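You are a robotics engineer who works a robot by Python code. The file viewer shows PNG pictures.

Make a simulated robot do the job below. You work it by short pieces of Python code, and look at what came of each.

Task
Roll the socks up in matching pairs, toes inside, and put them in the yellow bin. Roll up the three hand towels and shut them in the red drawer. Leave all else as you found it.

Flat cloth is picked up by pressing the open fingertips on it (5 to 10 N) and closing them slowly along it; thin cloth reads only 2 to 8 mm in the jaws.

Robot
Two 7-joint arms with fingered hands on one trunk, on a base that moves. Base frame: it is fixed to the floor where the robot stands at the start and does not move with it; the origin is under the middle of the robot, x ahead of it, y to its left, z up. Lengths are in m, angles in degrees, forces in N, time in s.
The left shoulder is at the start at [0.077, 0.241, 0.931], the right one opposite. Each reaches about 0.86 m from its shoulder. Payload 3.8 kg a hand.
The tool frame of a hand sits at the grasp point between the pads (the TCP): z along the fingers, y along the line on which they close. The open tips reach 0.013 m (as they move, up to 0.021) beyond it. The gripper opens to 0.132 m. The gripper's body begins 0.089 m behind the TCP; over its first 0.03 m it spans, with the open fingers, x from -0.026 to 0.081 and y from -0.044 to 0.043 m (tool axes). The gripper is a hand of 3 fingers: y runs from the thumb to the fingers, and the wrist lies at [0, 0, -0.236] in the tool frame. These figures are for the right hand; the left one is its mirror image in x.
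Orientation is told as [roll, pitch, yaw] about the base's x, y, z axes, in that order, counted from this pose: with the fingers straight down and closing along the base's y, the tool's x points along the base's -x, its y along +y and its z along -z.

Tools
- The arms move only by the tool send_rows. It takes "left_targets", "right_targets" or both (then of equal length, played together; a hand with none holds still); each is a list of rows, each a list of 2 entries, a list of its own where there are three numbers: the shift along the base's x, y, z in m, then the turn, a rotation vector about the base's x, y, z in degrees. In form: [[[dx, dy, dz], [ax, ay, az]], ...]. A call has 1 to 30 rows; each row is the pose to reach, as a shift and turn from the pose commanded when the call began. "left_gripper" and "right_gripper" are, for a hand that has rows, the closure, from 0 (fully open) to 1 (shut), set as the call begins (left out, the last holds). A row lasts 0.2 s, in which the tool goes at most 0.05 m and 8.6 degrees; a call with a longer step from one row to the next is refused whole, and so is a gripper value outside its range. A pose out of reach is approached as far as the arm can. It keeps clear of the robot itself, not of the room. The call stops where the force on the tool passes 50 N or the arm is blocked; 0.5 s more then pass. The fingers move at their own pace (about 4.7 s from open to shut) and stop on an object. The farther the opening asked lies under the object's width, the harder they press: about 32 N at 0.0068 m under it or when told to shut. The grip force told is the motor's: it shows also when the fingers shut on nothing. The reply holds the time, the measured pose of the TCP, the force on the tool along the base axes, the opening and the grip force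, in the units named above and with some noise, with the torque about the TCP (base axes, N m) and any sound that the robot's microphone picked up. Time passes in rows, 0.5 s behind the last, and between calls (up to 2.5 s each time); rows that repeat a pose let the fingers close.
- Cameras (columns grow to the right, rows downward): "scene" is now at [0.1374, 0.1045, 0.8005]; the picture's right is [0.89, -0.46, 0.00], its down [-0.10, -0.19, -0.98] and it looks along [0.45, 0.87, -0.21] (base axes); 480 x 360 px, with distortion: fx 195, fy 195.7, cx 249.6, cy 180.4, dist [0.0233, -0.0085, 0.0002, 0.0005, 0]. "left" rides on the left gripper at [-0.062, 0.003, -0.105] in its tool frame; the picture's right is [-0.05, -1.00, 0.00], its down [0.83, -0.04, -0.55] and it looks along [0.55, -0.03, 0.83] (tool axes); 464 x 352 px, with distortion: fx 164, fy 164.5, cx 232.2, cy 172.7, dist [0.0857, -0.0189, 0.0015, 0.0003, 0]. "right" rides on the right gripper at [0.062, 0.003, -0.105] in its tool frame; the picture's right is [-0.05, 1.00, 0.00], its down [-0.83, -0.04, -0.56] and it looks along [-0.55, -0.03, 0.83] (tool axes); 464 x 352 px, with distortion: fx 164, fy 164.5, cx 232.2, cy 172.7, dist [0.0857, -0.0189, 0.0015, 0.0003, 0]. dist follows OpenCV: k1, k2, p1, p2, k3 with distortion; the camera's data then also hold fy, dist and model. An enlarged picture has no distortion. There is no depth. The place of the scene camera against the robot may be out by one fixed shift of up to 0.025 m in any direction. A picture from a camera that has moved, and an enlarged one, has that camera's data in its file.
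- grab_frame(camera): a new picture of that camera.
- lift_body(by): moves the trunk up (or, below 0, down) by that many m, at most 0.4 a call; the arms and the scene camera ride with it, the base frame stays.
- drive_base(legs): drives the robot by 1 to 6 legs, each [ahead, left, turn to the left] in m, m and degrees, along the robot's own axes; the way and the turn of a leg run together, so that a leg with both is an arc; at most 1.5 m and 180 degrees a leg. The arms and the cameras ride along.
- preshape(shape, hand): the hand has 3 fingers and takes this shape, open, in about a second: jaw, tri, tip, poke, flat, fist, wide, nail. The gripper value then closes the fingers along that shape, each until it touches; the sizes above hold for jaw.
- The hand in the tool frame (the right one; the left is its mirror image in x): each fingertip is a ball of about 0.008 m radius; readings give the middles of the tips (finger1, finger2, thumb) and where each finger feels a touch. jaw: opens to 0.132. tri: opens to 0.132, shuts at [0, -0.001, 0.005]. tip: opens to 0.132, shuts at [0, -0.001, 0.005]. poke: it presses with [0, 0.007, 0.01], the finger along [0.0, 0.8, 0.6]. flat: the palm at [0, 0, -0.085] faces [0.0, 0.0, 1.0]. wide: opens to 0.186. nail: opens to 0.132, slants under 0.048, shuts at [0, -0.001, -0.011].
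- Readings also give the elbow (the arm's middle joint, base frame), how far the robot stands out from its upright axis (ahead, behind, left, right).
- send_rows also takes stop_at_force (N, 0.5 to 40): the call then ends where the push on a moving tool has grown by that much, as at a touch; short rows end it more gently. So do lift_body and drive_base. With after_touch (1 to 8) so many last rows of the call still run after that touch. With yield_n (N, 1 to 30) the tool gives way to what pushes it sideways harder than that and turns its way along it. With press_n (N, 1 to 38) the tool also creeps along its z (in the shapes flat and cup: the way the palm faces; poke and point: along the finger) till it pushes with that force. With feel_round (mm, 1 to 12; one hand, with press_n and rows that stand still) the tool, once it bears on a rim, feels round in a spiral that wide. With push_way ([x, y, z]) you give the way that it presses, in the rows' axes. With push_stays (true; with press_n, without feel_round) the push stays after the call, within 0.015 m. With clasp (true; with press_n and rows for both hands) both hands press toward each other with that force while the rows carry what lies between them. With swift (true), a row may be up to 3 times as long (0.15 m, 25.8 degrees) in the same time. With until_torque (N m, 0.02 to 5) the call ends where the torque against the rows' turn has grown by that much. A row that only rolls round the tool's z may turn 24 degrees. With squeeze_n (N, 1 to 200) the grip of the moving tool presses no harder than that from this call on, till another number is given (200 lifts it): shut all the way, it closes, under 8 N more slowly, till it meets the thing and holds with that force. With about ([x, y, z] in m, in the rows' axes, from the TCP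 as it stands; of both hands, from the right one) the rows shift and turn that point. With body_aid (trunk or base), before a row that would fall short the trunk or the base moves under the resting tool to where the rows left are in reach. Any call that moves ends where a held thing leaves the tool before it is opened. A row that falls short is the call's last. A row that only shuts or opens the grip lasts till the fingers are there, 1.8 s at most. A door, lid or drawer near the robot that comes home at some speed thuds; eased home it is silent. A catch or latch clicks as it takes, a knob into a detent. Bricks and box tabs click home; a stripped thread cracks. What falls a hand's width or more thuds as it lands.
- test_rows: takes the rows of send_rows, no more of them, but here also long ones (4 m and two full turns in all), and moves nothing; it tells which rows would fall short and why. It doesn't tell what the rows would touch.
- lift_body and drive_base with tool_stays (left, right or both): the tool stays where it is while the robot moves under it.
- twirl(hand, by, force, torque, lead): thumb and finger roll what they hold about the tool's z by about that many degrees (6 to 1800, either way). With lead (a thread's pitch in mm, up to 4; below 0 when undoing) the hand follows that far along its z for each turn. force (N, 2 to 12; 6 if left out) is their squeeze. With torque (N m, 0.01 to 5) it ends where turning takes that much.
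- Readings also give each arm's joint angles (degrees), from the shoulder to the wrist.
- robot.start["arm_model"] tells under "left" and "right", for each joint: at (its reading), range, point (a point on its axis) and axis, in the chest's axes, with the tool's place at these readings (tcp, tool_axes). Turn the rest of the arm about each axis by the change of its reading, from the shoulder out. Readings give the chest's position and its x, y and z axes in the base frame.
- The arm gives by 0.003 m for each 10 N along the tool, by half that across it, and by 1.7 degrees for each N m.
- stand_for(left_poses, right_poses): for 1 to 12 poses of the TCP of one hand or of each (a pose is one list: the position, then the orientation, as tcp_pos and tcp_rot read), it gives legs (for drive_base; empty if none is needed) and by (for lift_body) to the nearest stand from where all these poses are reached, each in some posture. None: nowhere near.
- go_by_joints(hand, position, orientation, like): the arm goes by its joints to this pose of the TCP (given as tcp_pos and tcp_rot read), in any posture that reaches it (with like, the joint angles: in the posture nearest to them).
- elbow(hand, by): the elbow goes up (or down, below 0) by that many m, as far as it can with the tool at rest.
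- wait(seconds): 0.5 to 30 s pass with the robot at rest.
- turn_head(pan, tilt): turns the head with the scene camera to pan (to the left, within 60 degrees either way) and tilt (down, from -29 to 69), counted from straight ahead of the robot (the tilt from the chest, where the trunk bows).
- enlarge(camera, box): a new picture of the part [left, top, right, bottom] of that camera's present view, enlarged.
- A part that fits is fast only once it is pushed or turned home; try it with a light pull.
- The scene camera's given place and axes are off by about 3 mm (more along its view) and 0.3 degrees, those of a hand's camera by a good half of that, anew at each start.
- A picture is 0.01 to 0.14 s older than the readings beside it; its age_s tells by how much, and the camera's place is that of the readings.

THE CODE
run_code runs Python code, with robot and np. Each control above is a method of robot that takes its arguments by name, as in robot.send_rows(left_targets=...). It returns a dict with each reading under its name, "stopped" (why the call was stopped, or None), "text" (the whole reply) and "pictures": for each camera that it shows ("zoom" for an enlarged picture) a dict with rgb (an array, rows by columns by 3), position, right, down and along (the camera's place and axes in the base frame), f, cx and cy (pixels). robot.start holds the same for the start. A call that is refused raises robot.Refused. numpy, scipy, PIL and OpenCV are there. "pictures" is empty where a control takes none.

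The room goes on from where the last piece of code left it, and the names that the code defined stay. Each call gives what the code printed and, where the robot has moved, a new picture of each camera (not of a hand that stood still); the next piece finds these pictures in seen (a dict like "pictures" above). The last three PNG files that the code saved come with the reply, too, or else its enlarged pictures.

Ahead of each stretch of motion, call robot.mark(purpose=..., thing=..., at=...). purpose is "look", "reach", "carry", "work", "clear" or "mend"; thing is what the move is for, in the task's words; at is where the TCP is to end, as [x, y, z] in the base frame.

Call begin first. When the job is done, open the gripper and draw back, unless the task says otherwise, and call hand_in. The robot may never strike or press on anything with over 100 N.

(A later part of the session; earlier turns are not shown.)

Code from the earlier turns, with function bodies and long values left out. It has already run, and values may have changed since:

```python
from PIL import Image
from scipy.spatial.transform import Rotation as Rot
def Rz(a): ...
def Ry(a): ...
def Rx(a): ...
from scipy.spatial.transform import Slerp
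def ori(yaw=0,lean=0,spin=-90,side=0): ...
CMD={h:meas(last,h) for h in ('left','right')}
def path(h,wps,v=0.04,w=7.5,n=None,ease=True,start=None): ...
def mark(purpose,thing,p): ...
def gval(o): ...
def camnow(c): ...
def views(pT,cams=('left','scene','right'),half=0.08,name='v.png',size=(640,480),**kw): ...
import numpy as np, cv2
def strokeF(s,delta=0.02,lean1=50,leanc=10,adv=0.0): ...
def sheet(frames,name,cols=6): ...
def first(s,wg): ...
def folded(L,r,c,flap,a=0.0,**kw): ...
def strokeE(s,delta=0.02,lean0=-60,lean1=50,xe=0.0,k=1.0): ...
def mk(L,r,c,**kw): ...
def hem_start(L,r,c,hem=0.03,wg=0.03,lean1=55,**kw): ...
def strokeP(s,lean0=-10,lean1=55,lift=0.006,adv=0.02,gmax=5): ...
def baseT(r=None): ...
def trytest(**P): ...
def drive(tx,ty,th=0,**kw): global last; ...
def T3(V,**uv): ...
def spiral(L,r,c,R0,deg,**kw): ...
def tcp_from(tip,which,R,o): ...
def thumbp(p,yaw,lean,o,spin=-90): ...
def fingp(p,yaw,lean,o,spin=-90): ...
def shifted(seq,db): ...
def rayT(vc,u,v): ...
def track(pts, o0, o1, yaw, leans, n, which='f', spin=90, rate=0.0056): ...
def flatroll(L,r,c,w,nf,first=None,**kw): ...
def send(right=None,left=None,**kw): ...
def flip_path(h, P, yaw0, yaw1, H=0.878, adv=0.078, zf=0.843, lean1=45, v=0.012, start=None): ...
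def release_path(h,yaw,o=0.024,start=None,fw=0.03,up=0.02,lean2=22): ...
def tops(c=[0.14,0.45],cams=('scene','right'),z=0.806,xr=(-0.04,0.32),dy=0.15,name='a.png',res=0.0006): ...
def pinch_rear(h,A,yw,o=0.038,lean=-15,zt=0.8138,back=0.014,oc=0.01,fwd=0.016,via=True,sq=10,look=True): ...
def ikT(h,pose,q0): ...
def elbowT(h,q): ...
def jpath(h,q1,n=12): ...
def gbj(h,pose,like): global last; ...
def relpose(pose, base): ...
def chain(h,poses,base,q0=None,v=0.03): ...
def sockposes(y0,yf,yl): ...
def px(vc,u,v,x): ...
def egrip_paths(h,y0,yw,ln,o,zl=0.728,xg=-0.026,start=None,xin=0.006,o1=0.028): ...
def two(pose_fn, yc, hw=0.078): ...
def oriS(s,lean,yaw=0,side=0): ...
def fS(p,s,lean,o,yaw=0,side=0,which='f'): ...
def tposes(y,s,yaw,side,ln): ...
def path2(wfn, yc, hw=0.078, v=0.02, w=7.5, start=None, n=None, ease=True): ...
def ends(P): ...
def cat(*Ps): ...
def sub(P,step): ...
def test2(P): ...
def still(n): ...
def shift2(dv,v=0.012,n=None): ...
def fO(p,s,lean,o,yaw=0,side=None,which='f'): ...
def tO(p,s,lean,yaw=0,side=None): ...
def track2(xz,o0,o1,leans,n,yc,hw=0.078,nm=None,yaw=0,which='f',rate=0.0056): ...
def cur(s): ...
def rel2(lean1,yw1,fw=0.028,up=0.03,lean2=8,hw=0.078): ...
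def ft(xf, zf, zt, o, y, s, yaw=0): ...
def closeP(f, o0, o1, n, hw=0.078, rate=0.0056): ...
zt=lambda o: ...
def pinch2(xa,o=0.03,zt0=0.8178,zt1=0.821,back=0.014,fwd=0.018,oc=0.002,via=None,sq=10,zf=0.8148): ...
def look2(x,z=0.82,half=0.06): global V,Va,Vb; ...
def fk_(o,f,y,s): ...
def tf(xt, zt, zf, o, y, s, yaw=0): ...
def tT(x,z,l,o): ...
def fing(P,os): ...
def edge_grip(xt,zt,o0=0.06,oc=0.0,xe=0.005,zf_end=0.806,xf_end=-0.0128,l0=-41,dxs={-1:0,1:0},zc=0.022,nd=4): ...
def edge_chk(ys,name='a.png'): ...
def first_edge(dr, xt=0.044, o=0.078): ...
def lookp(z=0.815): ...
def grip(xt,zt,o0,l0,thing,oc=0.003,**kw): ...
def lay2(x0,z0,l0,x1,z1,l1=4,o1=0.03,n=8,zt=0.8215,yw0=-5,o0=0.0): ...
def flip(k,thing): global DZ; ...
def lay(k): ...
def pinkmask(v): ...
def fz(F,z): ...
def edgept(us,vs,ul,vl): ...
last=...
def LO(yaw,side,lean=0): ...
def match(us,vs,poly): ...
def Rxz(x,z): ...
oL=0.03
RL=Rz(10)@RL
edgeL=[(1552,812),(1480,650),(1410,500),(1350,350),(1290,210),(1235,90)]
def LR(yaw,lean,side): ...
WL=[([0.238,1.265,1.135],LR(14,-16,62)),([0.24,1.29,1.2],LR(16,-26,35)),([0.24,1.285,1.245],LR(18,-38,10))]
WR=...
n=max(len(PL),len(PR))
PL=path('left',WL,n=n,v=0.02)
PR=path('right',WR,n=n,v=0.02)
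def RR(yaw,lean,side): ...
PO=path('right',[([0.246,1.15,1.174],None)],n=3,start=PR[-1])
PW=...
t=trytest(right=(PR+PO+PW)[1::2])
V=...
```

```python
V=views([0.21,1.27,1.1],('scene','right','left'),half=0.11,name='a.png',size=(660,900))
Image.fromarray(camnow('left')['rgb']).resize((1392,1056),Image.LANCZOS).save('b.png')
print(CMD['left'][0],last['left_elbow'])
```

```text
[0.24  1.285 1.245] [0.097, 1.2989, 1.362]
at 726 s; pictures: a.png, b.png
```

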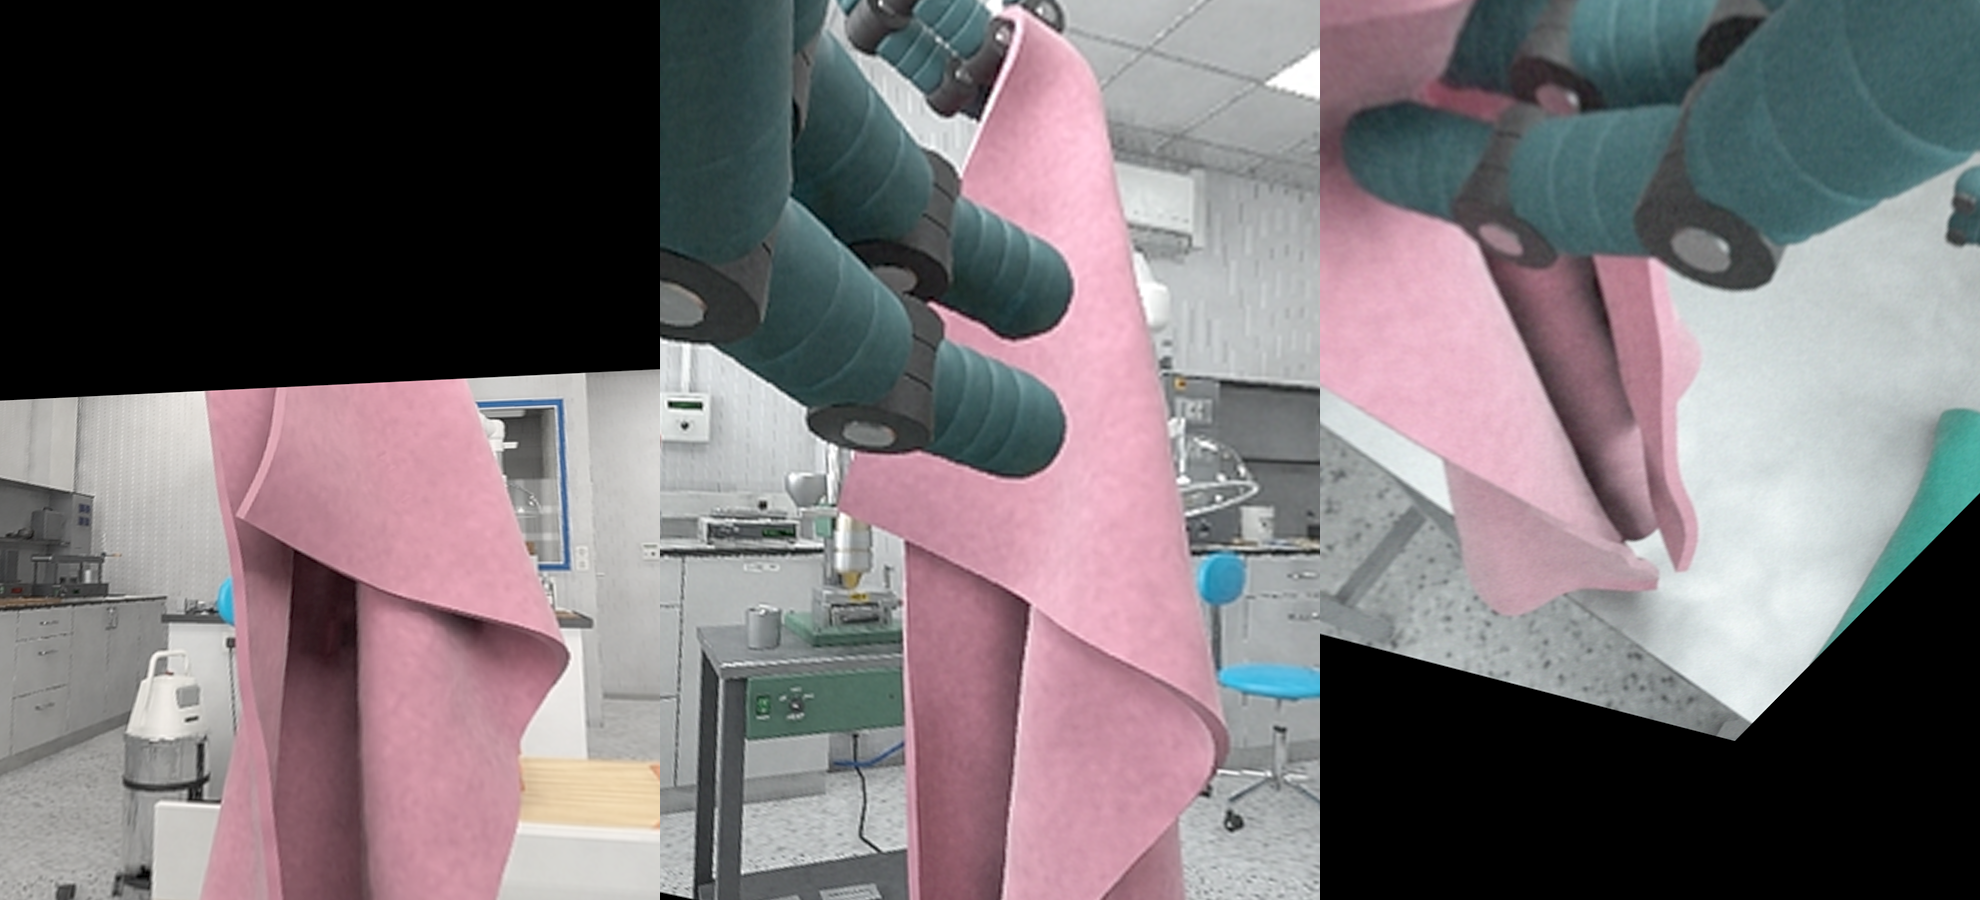

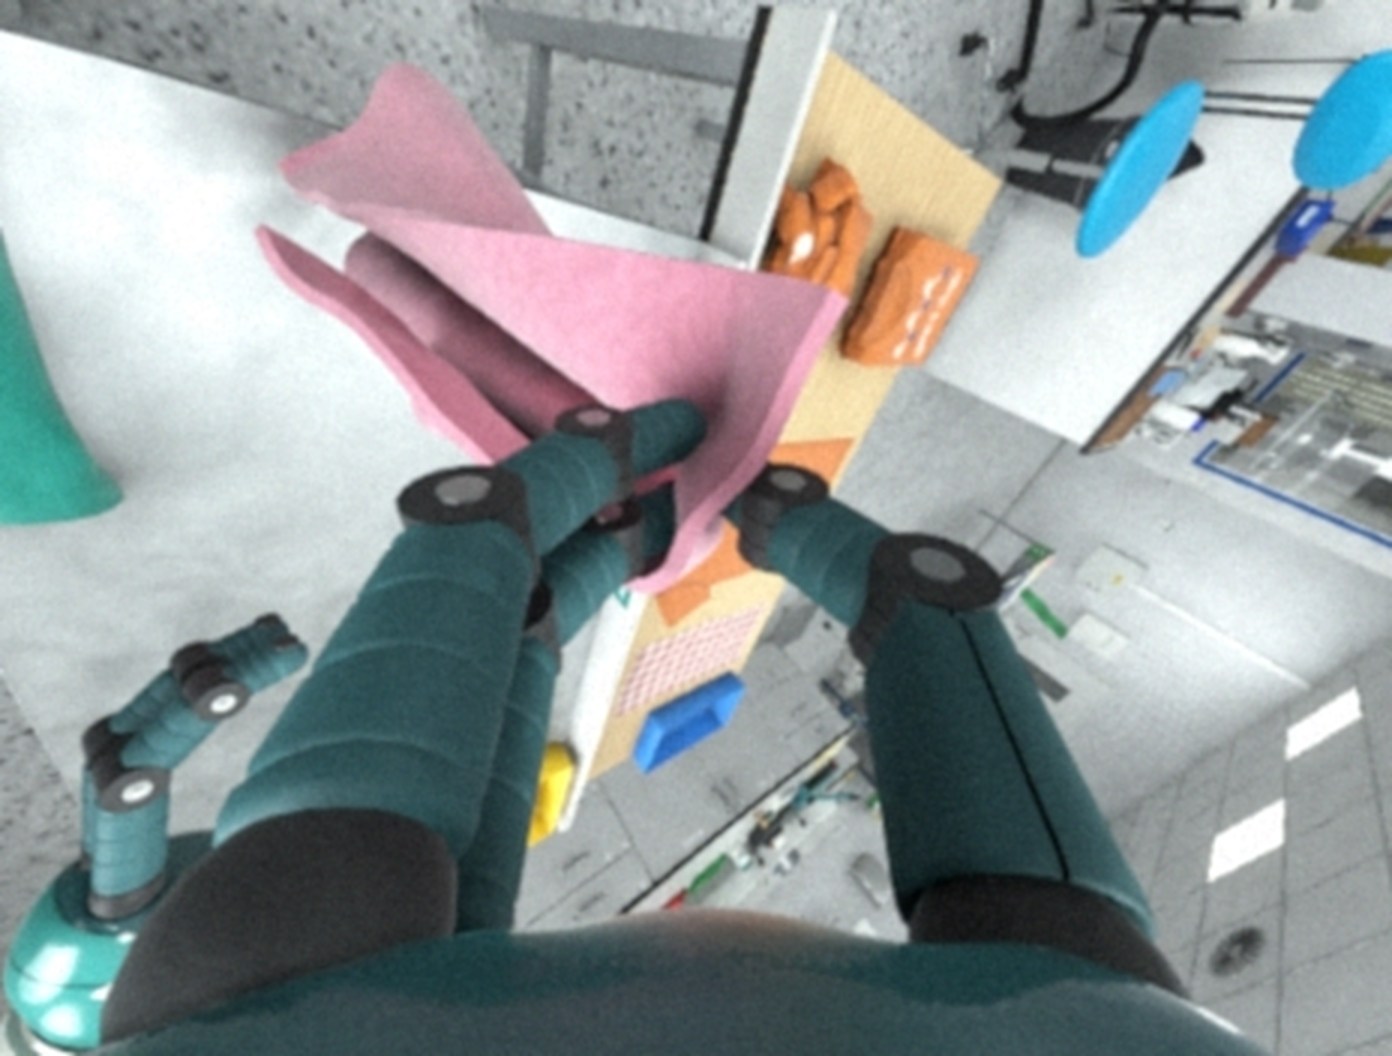

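```python
print('A',T3(V,scene=(241,515),right=(840,510),left=(1683,570)))
def match2(c1,uv,c2,poly):
    poly=np.array(poly,float);ts=np.linspace(0,len(poly)-1,160)
    return min((T3(V,**{c1:uv,c2:(np.interp(t,range(len(poly)),poly[:,0]),np.interp(t,range(len(poly)),poly[:,1]))}) for t in ts),key=lambda a:np.max(a[1]))
eL=[(1683,570),(1692,530),(1672,460),(1668,360),(1657,265)]
for uv in [(260,480),(275,435),(282,392)]: print(match2('scene',uv,'left',eL))
hemR=[(840,510),(905,538),(1030,600),(1140,675),(1215,715),(1226,750)]
for uv in [(295,547),(360,583),(440,606),(520,627),(567,652)]: print('hem',match2('scene',uv,'right',hemR))
print('other long edge',match2('scene',(232,540),'right',[(907,540),(910,700),(912,890)]),match2('scene',(245,700),'right',[(907,540),(910,700),(912,890)]))
print('top',match2('right',(1015,12),'left',[(1600,0),(1600,300)]))
```

```text
A (array([0.1734, 1.2921, 1.0782]), [0.0038, 0.0086, 0.0072])
(array([0.1831, 1.2863, 1.0872]), [0.0001, 0.0001])
(array([0.1865, 1.2827, 1.1015]), [0.0001, 0.0001])
(array([0.1907, 1.2816, 1.116 ]), [0.0001, 0.0001])
hem (array([0.1898, 1.2768, 1.0674]), [0.0002, 0.0002])
hem (array([0.2093, 1.26  , 1.0562]), [0.0, 0.0])
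hem (array([0.2163, 1.2351, 1.0489]), [0.0001, 0.0001])
hem (array([0.2191, 1.21  , 1.0424]), [0.0, 0.0])
hem (array([0.2293, 1.1951, 1.0341]), [0.0001, 0.0001])
other long edge (array([0.1896, 1.2968, 1.0694]), [0.0001, 0.0001]) (array([0.1893, 1.2918, 1.0221]), [0.0002, 0.0002])
top (array([0.2187, 1.2691, 1.2515]), [0.0006, 0.0006])
at 726 s; pictures: none, as the robot has not moved
```

```python
PL=path('left',[([0.275,1.25,1.255],LR(85,-5,35))],v=0.02,w=7)
t=trytest(left=PL);print(t,len(PL))
if t=='OK':
    mark('work','pink hand towel',PL[-1][0])
    r=send(left=PL)
    Image.fromarray(camnow('left')['rgb']).resize((1392,1056),Image.LANCZOS).save('b.png')
    V=views([0.25,1.21,1.1],('scene','right','left'),half=0.11,name='a.png',size=(660,900))
```

```text
OK 11
left T [0.2757 1.2505 1.2549] z-axis [ 0.58  0.02 -0.81] F [ 0.2  0.3 -0.9] open 0.0 grip 6.8 q [120.6, 42.3, -69.3, 83.7, 82.2, -93.5, -29.4] tipz [1.2417 1.2557 1.2514]
    time: 731.2 | left joints allow a turn about the tool's z of: [140.0, -210.0] | stops so far: 1, the hardest at 74 N
at 732 s; pictures: scene, left, b.png, a.png
```

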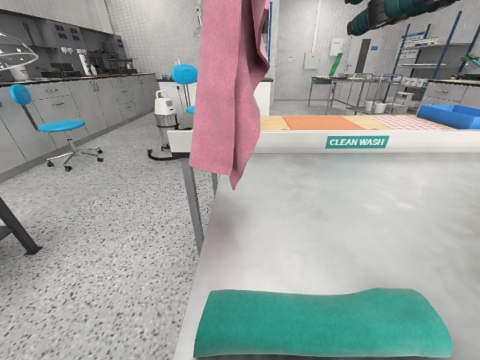

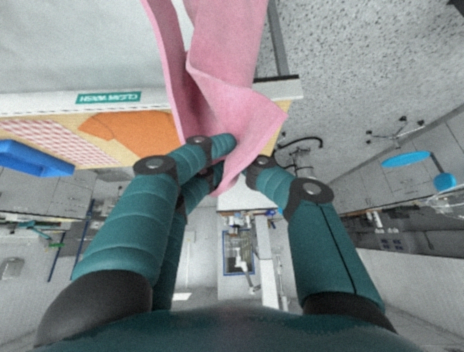

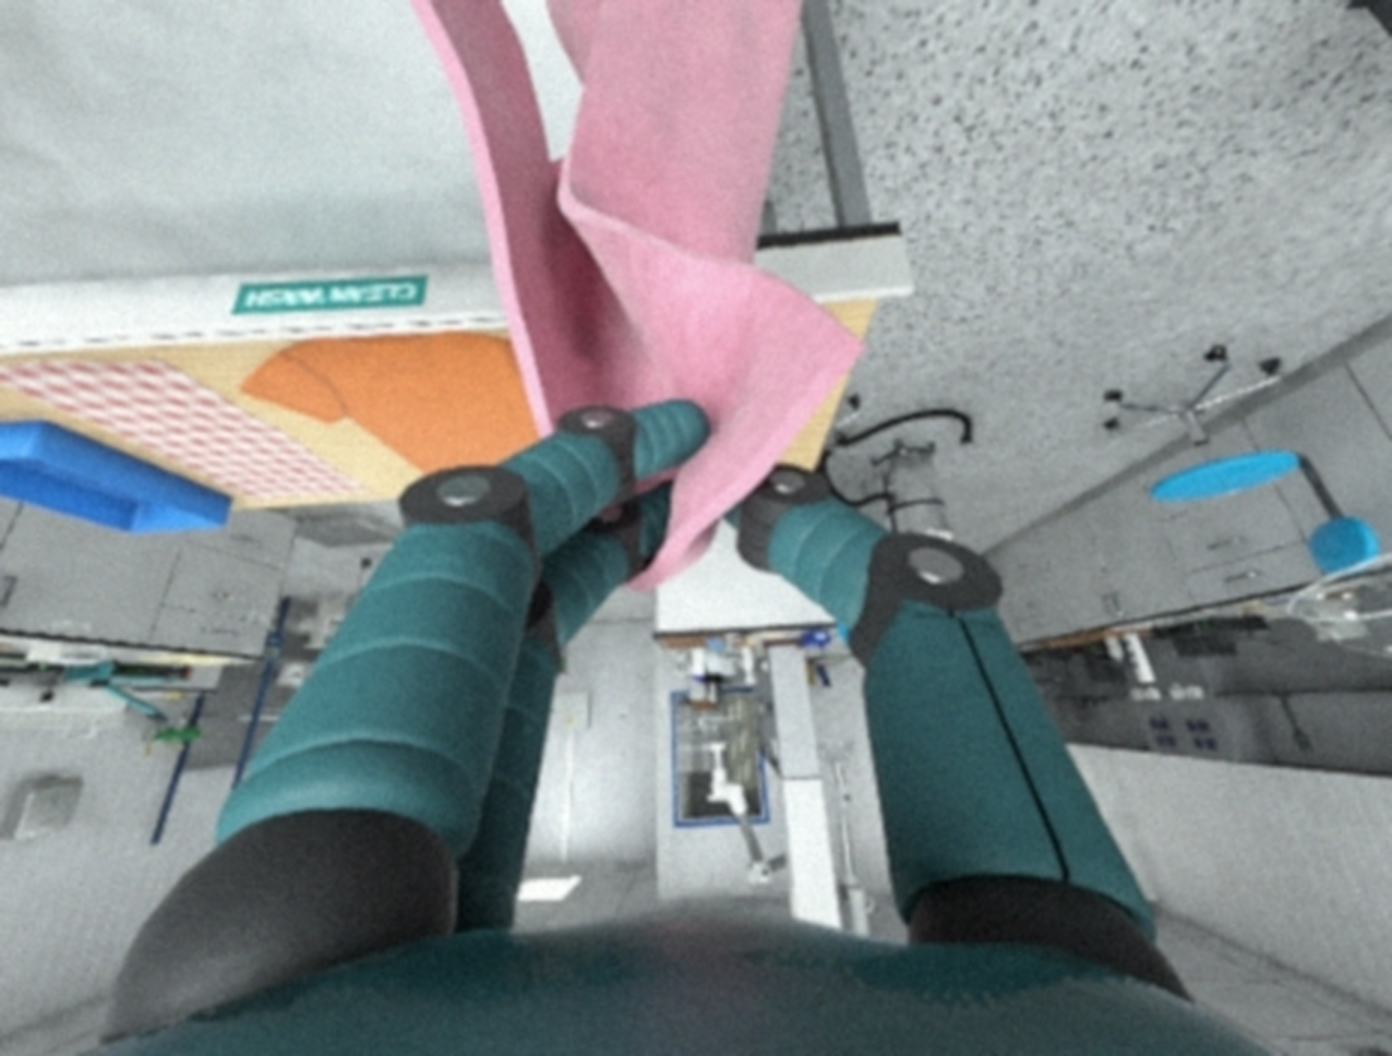

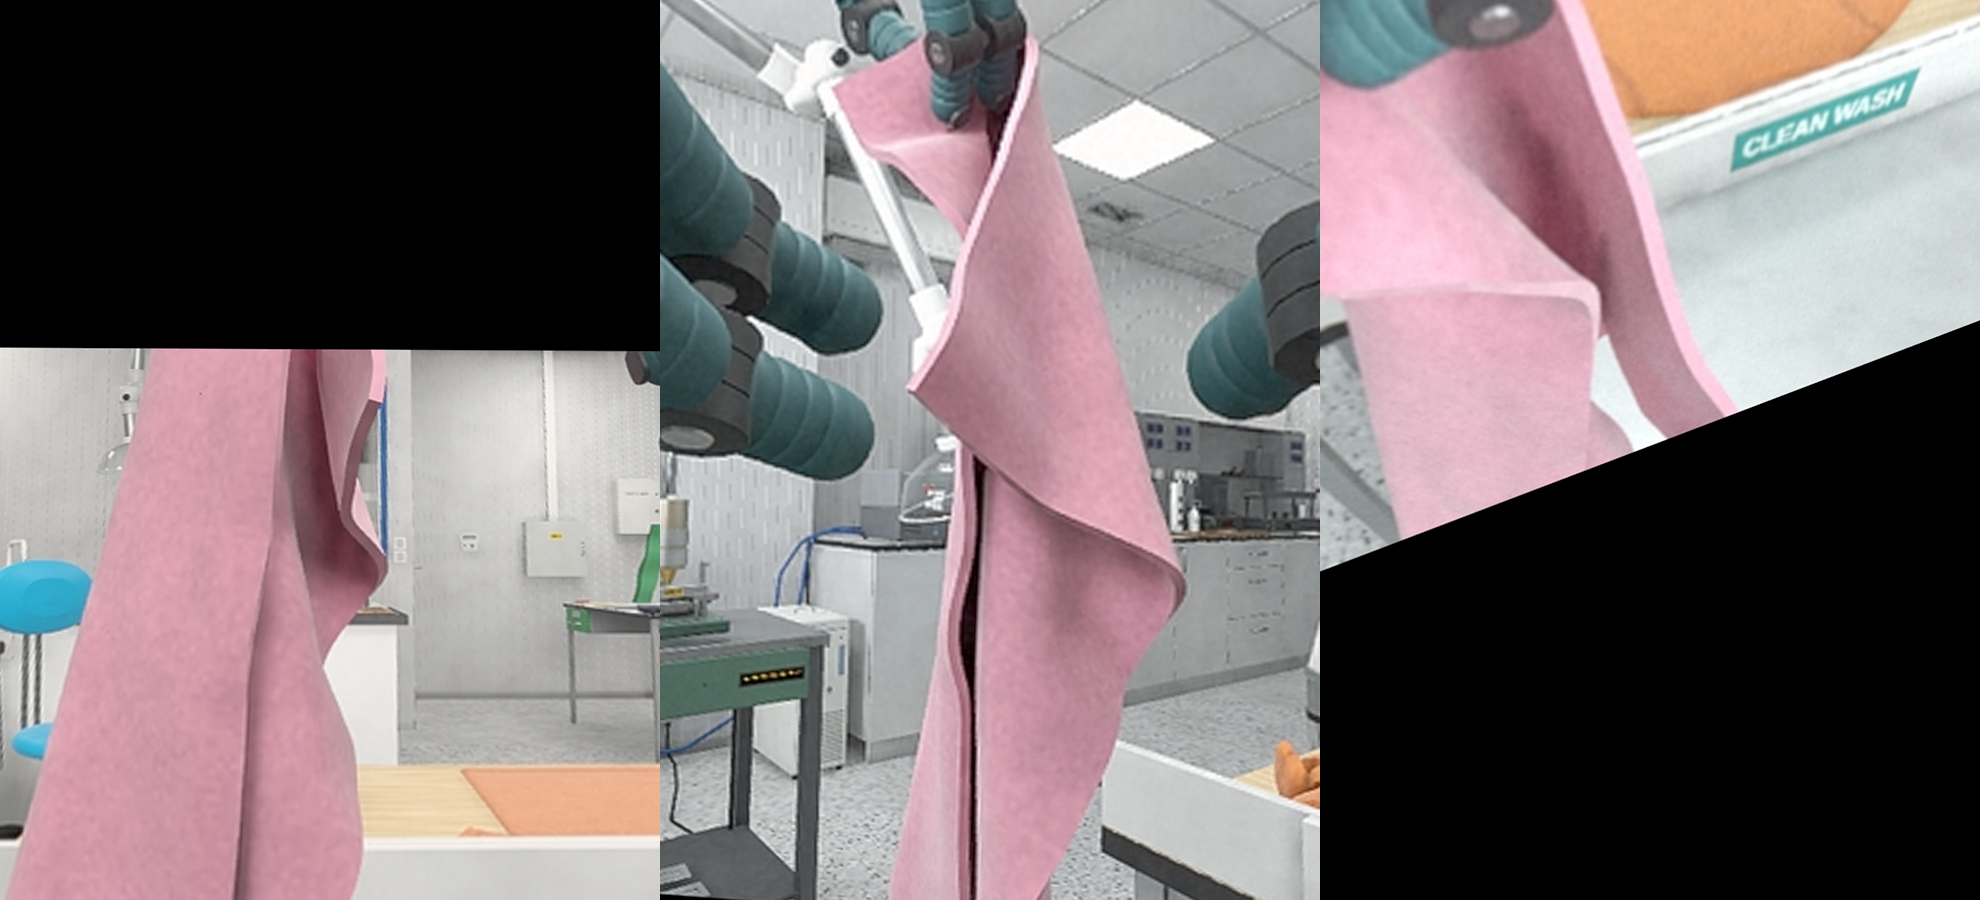

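```python
V=views([0.245,1.205,1.15],('scene','right','left'),half=0.08,name='a.png',size=(660,1000))
```

```text
at 735 s; pictures: a.png
```

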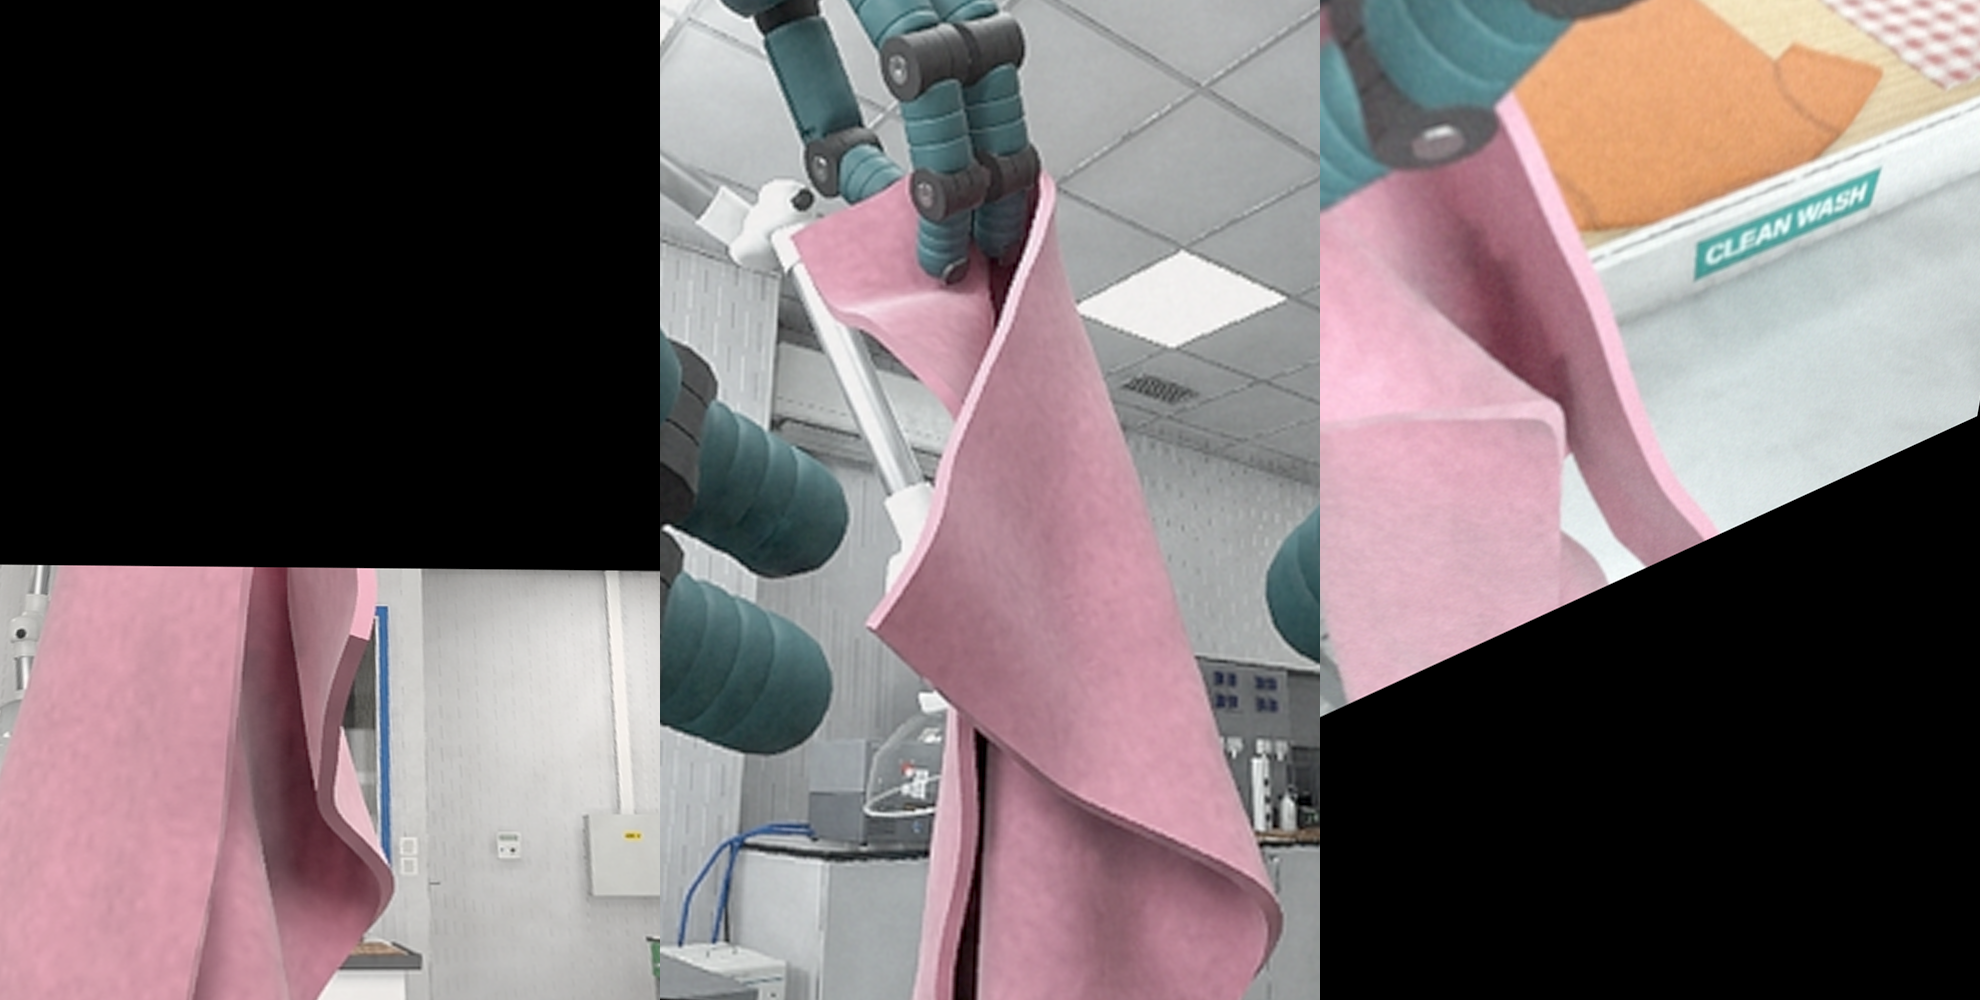

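```python
A_,e_=T3(V,scene=(360,637),right=(870,626));print('A',A_,e_)
eL=[(1712,538),(1675,490),(1635,410),(1600,310),(1560,215),(1507,100)]
pts=[A_]
for uv in [(900,590),(932,530),(948,460),(978,385),(1008,320),(1030,260)]:
    X,e_=match2('right',uv,'left',eL);pts.append(X);print(X,e_)
pts=np.array(pts);print(np.cumsum(np.linalg.norm(np.diff(pts,axis=0),axis=1)).round(3))
hemR=[(870,626),(950,705),(1030,770),(1130,820),(1240,875),(1278,915)]
for uv in [(340,690),(326,770),(345,835),(380,870)]: print('hem',match2('scene',uv,'right',hemR))
print('other hem',match2('scene',(236,740),'right',[(975,500),(968,730),(965,830),(940,990)]))
print('top',T3(V,right=(1048,185),left=(1400,0)))
print('Ccorner',T3(V,right=(793,236),left=(1400,0)))
```

```text
A [0.2104 1.2    1.1129] [0.0029, 0.0029]
[0.2271 1.1982 1.1302] [0.0108, 0.0108]
[0.2284 1.1979 1.141 ] [0.0045, 0.0045]
[0.2293 1.2    1.156 ] [0.0, 0.0]
[0.2424 1.2067 1.1796] [0.0001, 0.0001]
[0.2538 1.2089 1.2013] [0.0, 0.0]
[0.2635 1.2117 1.223 ] [0.0001, 0.0001]
[0.024 0.035 0.05  0.078 0.103 0.127]
hem (array([0.2309, 1.2034, 1.1019]), [0.0, 0.0])
hem (array([0.2565, 1.2055, 1.0868]), [0.0001, 0.0001])
hem (array([0.2889, 1.1993, 1.0729]), [0.0001, 0.0001])
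hem (array([0.3027, 1.1892, 1.0645]), [0.0, 0.0])
other hem (array([0.2541, 1.2268, 1.0934]), [0.0, 0.0])
top (array([0.2782, 1.2234, 1.2549]), [0.0028, 0.0028])
Ccorner (array([0.2224, 1.2511, 1.2576]), [0.0237, 0.0237])
at 735 s; pictures: none, as the robot has not moved
```

```python
RG=Rxz([-0.44,-0.12,-0.89],[0.80,0.47,-0.42]);print(RG.round(2));oR=0.03
Rm=Slerp([0,1],Rot.from_matrix([CMD['right'][1],RG]))(0.65).as_matrix()
W=[tcp_from([0.172,1.185,1.16],'f',Rm,oR),tcp_from([0.212,1.216,1.171],'f',RG,oR),tcp_from([0.2505,1.2185,1.151],'f',RG,oR)]
PR=path('right',W,v=0.014,w=7)
t=trytest(right=PR);print(t,len(PR));fing(PR,[oR]*30)
if t=='OK':
    mark('reach','pink hand towel',PR[-1][0])
    r=send(right=PR,rg=gval(oR))
    V=views([0.245,1.205,1.15],('scene','right','left'),half=0.06,name='a.png',size=(660,800))
```

```text
[[-0.41 -0.46  0.79]
 [-0.1   0.88  0.46]
 [-0.9   0.11 -0.41]]
OK 14
[0.16  1.124 1.114] [0.196 1.094 1.114]
[0.161 1.136 1.125] [0.196 1.104 1.125]
[0.163 1.148 1.135] [0.196 1.114 1.134]
[0.165 1.159 1.144] [0.196 1.124 1.142]
[0.167 1.169 1.151] [0.197 1.133 1.149]
[0.17  1.179 1.157] [0.198 1.142 1.154]
[0.174 1.189 1.162] [0.2   1.15  1.158]
[0.183 1.2   1.166] [0.208 1.16  1.162]
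[0.196 1.209 1.169] [0.219 1.169 1.165]
[0.209 1.215 1.171] [0.23  1.174 1.166]
[0.22  1.217 1.17 ] [0.241 1.175 1.165]
[0.232 1.218 1.164] [0.253 1.176 1.16 ]
[0.244 1.218 1.156] [0.265 1.177 1.151]
[0.251 1.218 1.151] [0.271 1.177 1.146]
right T [0.2575 1.1963 1.1507] z-axis [ 0.79  0.46 -0.41] F [-0.8 -0.2  0.1] open 0.0297 grip 0.1 q [96.9, 62.1, -73.8, 124.7, 38.1, -54.5, -6.7] tipz [1.1398 1.1617 1.1471]
    time: 740.6 | right joints allow a turn about the tool's z of: [270.0, -250.0] | stops so far: 1, the hardest at 74 N
at 741 s; pictures: scene, right, a.png
```

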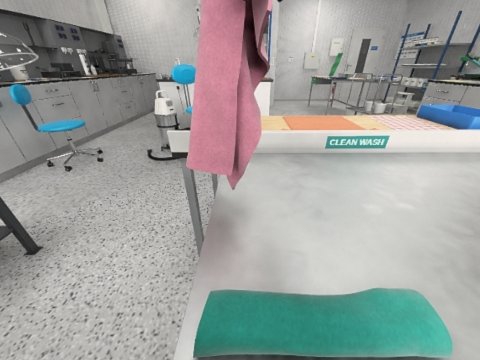

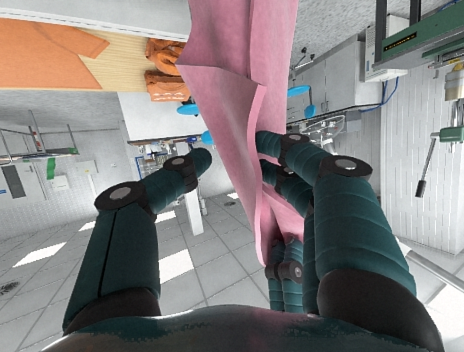

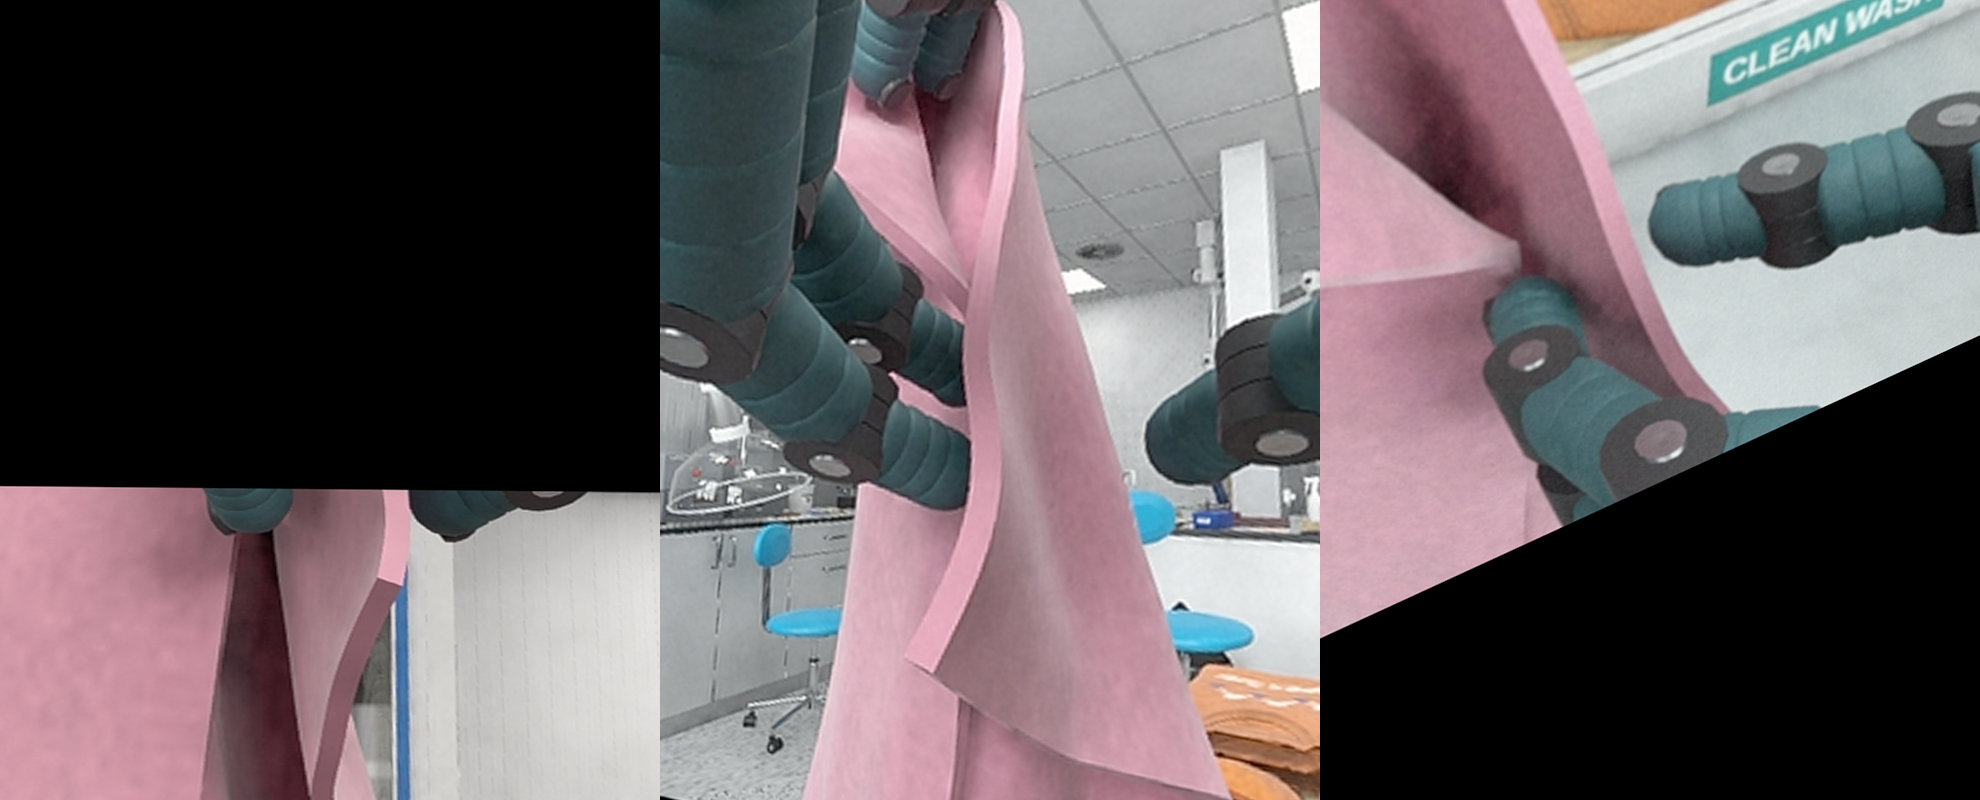

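```python
n=7;PR=[]
for i in range(1,n+1):
    f=i/n;oo=max(0.0,oR-0.0056*i)
    PR.append(tcp_from(np.array([0.2505,1.2185,1.151])+f*np.array([0.001,-0.006,-0.001]),'f',Rz(-6*f)@RG,oo))
mark('work','pink hand towel',PR[-1][0])
r=send(right=PR,rg=1.0,squeeze_n=7)
V=views([0.245,1.205,1.15],('right','left'),half=0.06,name='a.png',size=(900,800))
```

```text
right T [0.251  1.204  1.1513] z-axis [ 0.83  0.38 -0.41] F [-0.7  0.3 -0.1] open 0.0 grip 7.3 q [98.5, 57.4, -73.5, 125.9, 36.2, -65.7, -0.5] tipz [1.1387 1.1598 1.148 ]
    time: 742.8 | right joints allow a turn about the tool's z of: [260.0, -250.0] | stops so far: 1, the hardest at 74 N
at 743 s; pictures: scene, right, a.png
```

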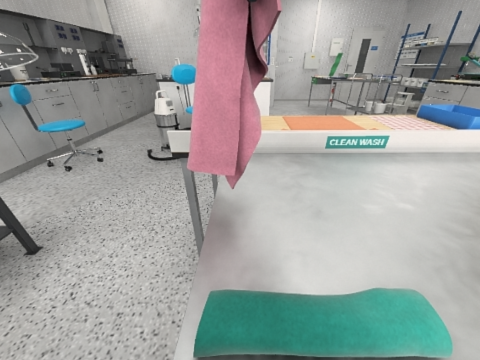

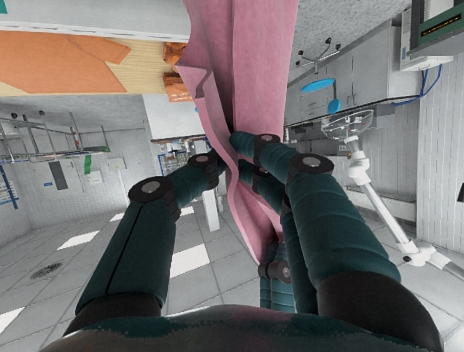

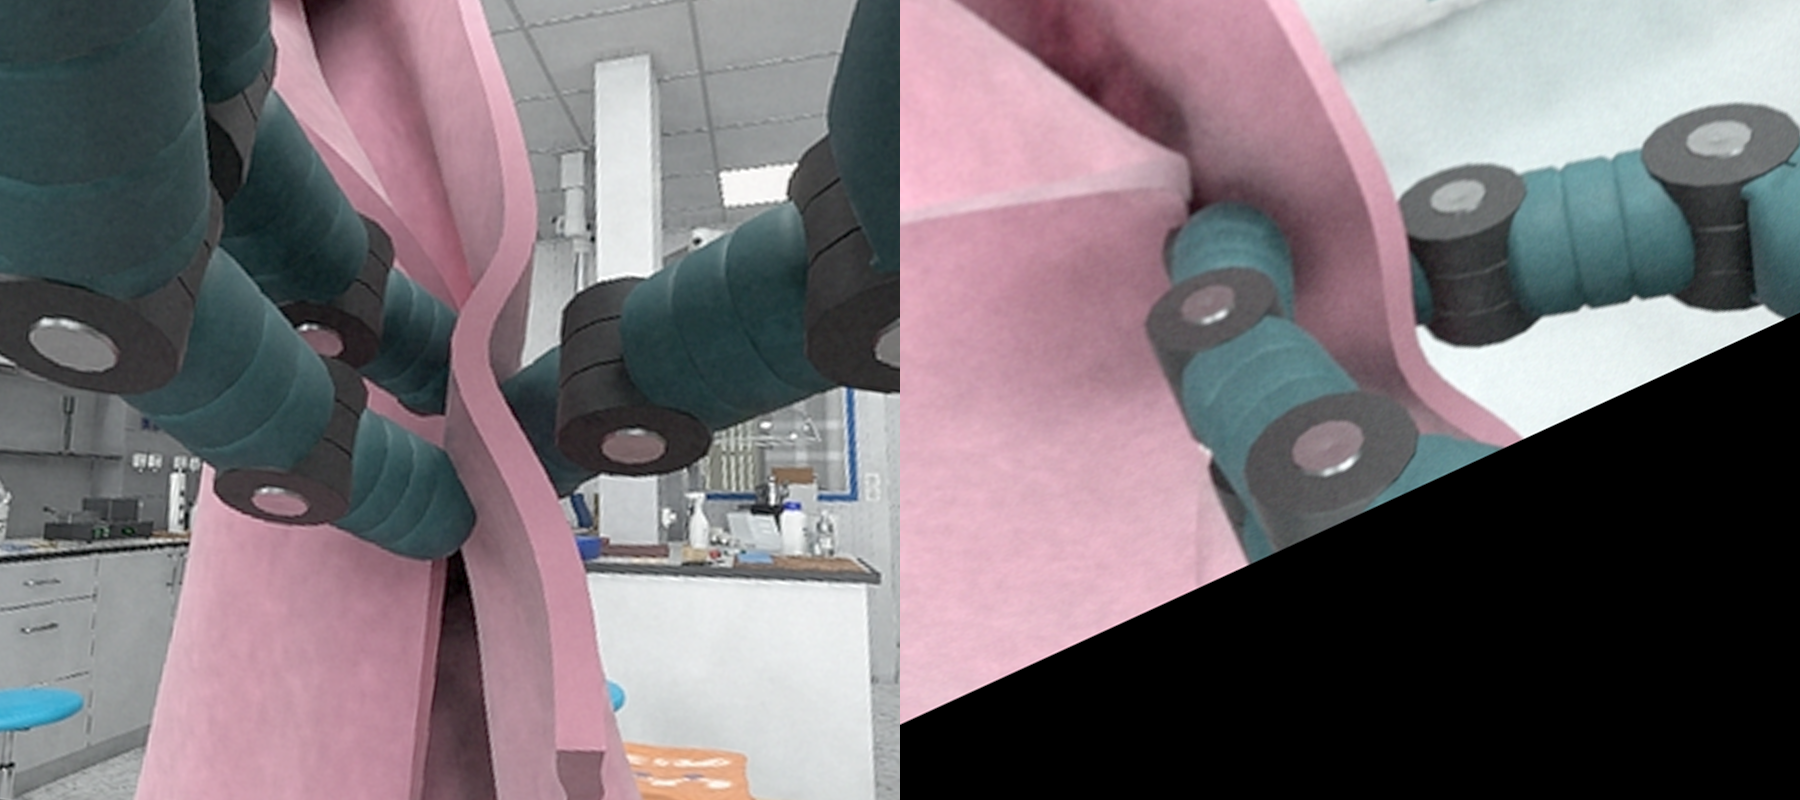

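```python
yc=1.219
Lf=tO([0.33,yc+0.07,1.225],1,-45);Rf=tO([0.33,yc-0.07,1.225],-1,-45)
def mid(a,b,f,dp=(0,0,0)): return (a[0]+(b[0]-a[0])*f+np.array(dp),Slerp([0,1],Rot.from_matrix([a[1],b[1]]))(f).as_matrix())
WL=[mid(CMD['left'],Lf,0.5,(0,0.008,0.0)),Lf];WR=[mid(CMD['right'],Rf,0.5,(0,-0.012,0)),Rf]
n=max(len(path('left',WL,v=0.02)),len(path('right',WR,v=0.02)))
PL=path('left',WL,n=n,v=0.02);PR=path('right',WR,n=n,v=0.02)
print(n,np.round([np.linalg.norm(a[0]-b[0]) for a,b in zip(PL,PR)],3))
t=trytest(left=PL,right=PR);print(t)
if t=='OK':
    mark('work','pink hand towel',PR[-1][0])
    r=send(left=PL,right=PR)
    V=views([0.34,yc,1.0],('scene',),half=0.25,name='v.png',size=(900,900))
    Va=views([0.335,yc,1.21],('right','left'),half=0.09,name='a.png',size=(950,800))
```

```text
13 [0.116 0.115 0.117 0.119 0.122 0.124 0.126 0.129 0.132 0.135 0.137 0.139
 0.14 ]
OK
right T [0.3272 1.1493 1.2254] z-axis [ 0.7   0.11 -0.7 ] F [-1.3  0.4  0.2] open 0.0 grip 7.3 q [124.3, 53.5, -88.5, 92.2, 81.8, -66.2, -111.6] tipz [1.2154 1.2183 1.2275]
left T [0.3342 1.2901 1.223 ] z-axis [ 0.7 -0.1 -0.7] F [ 0.3 -0.4 -0.8] open 0.0 grip 7.5 q [114.3, 52.1, -74.4, 91.0, 74.6, -74.5, -114.2] tipz [1.2126 1.2158 1.2239]
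    time: 747.2 | left joints allow a turn about the tool's z of: [60.0, -320.0] | right joints allow a turn about the tool's z of: [290.0, -60.0] | stops so far: 1, the hardest at 74 N
at 748 s; pictures: scene, right, left, v.png, a.png
```

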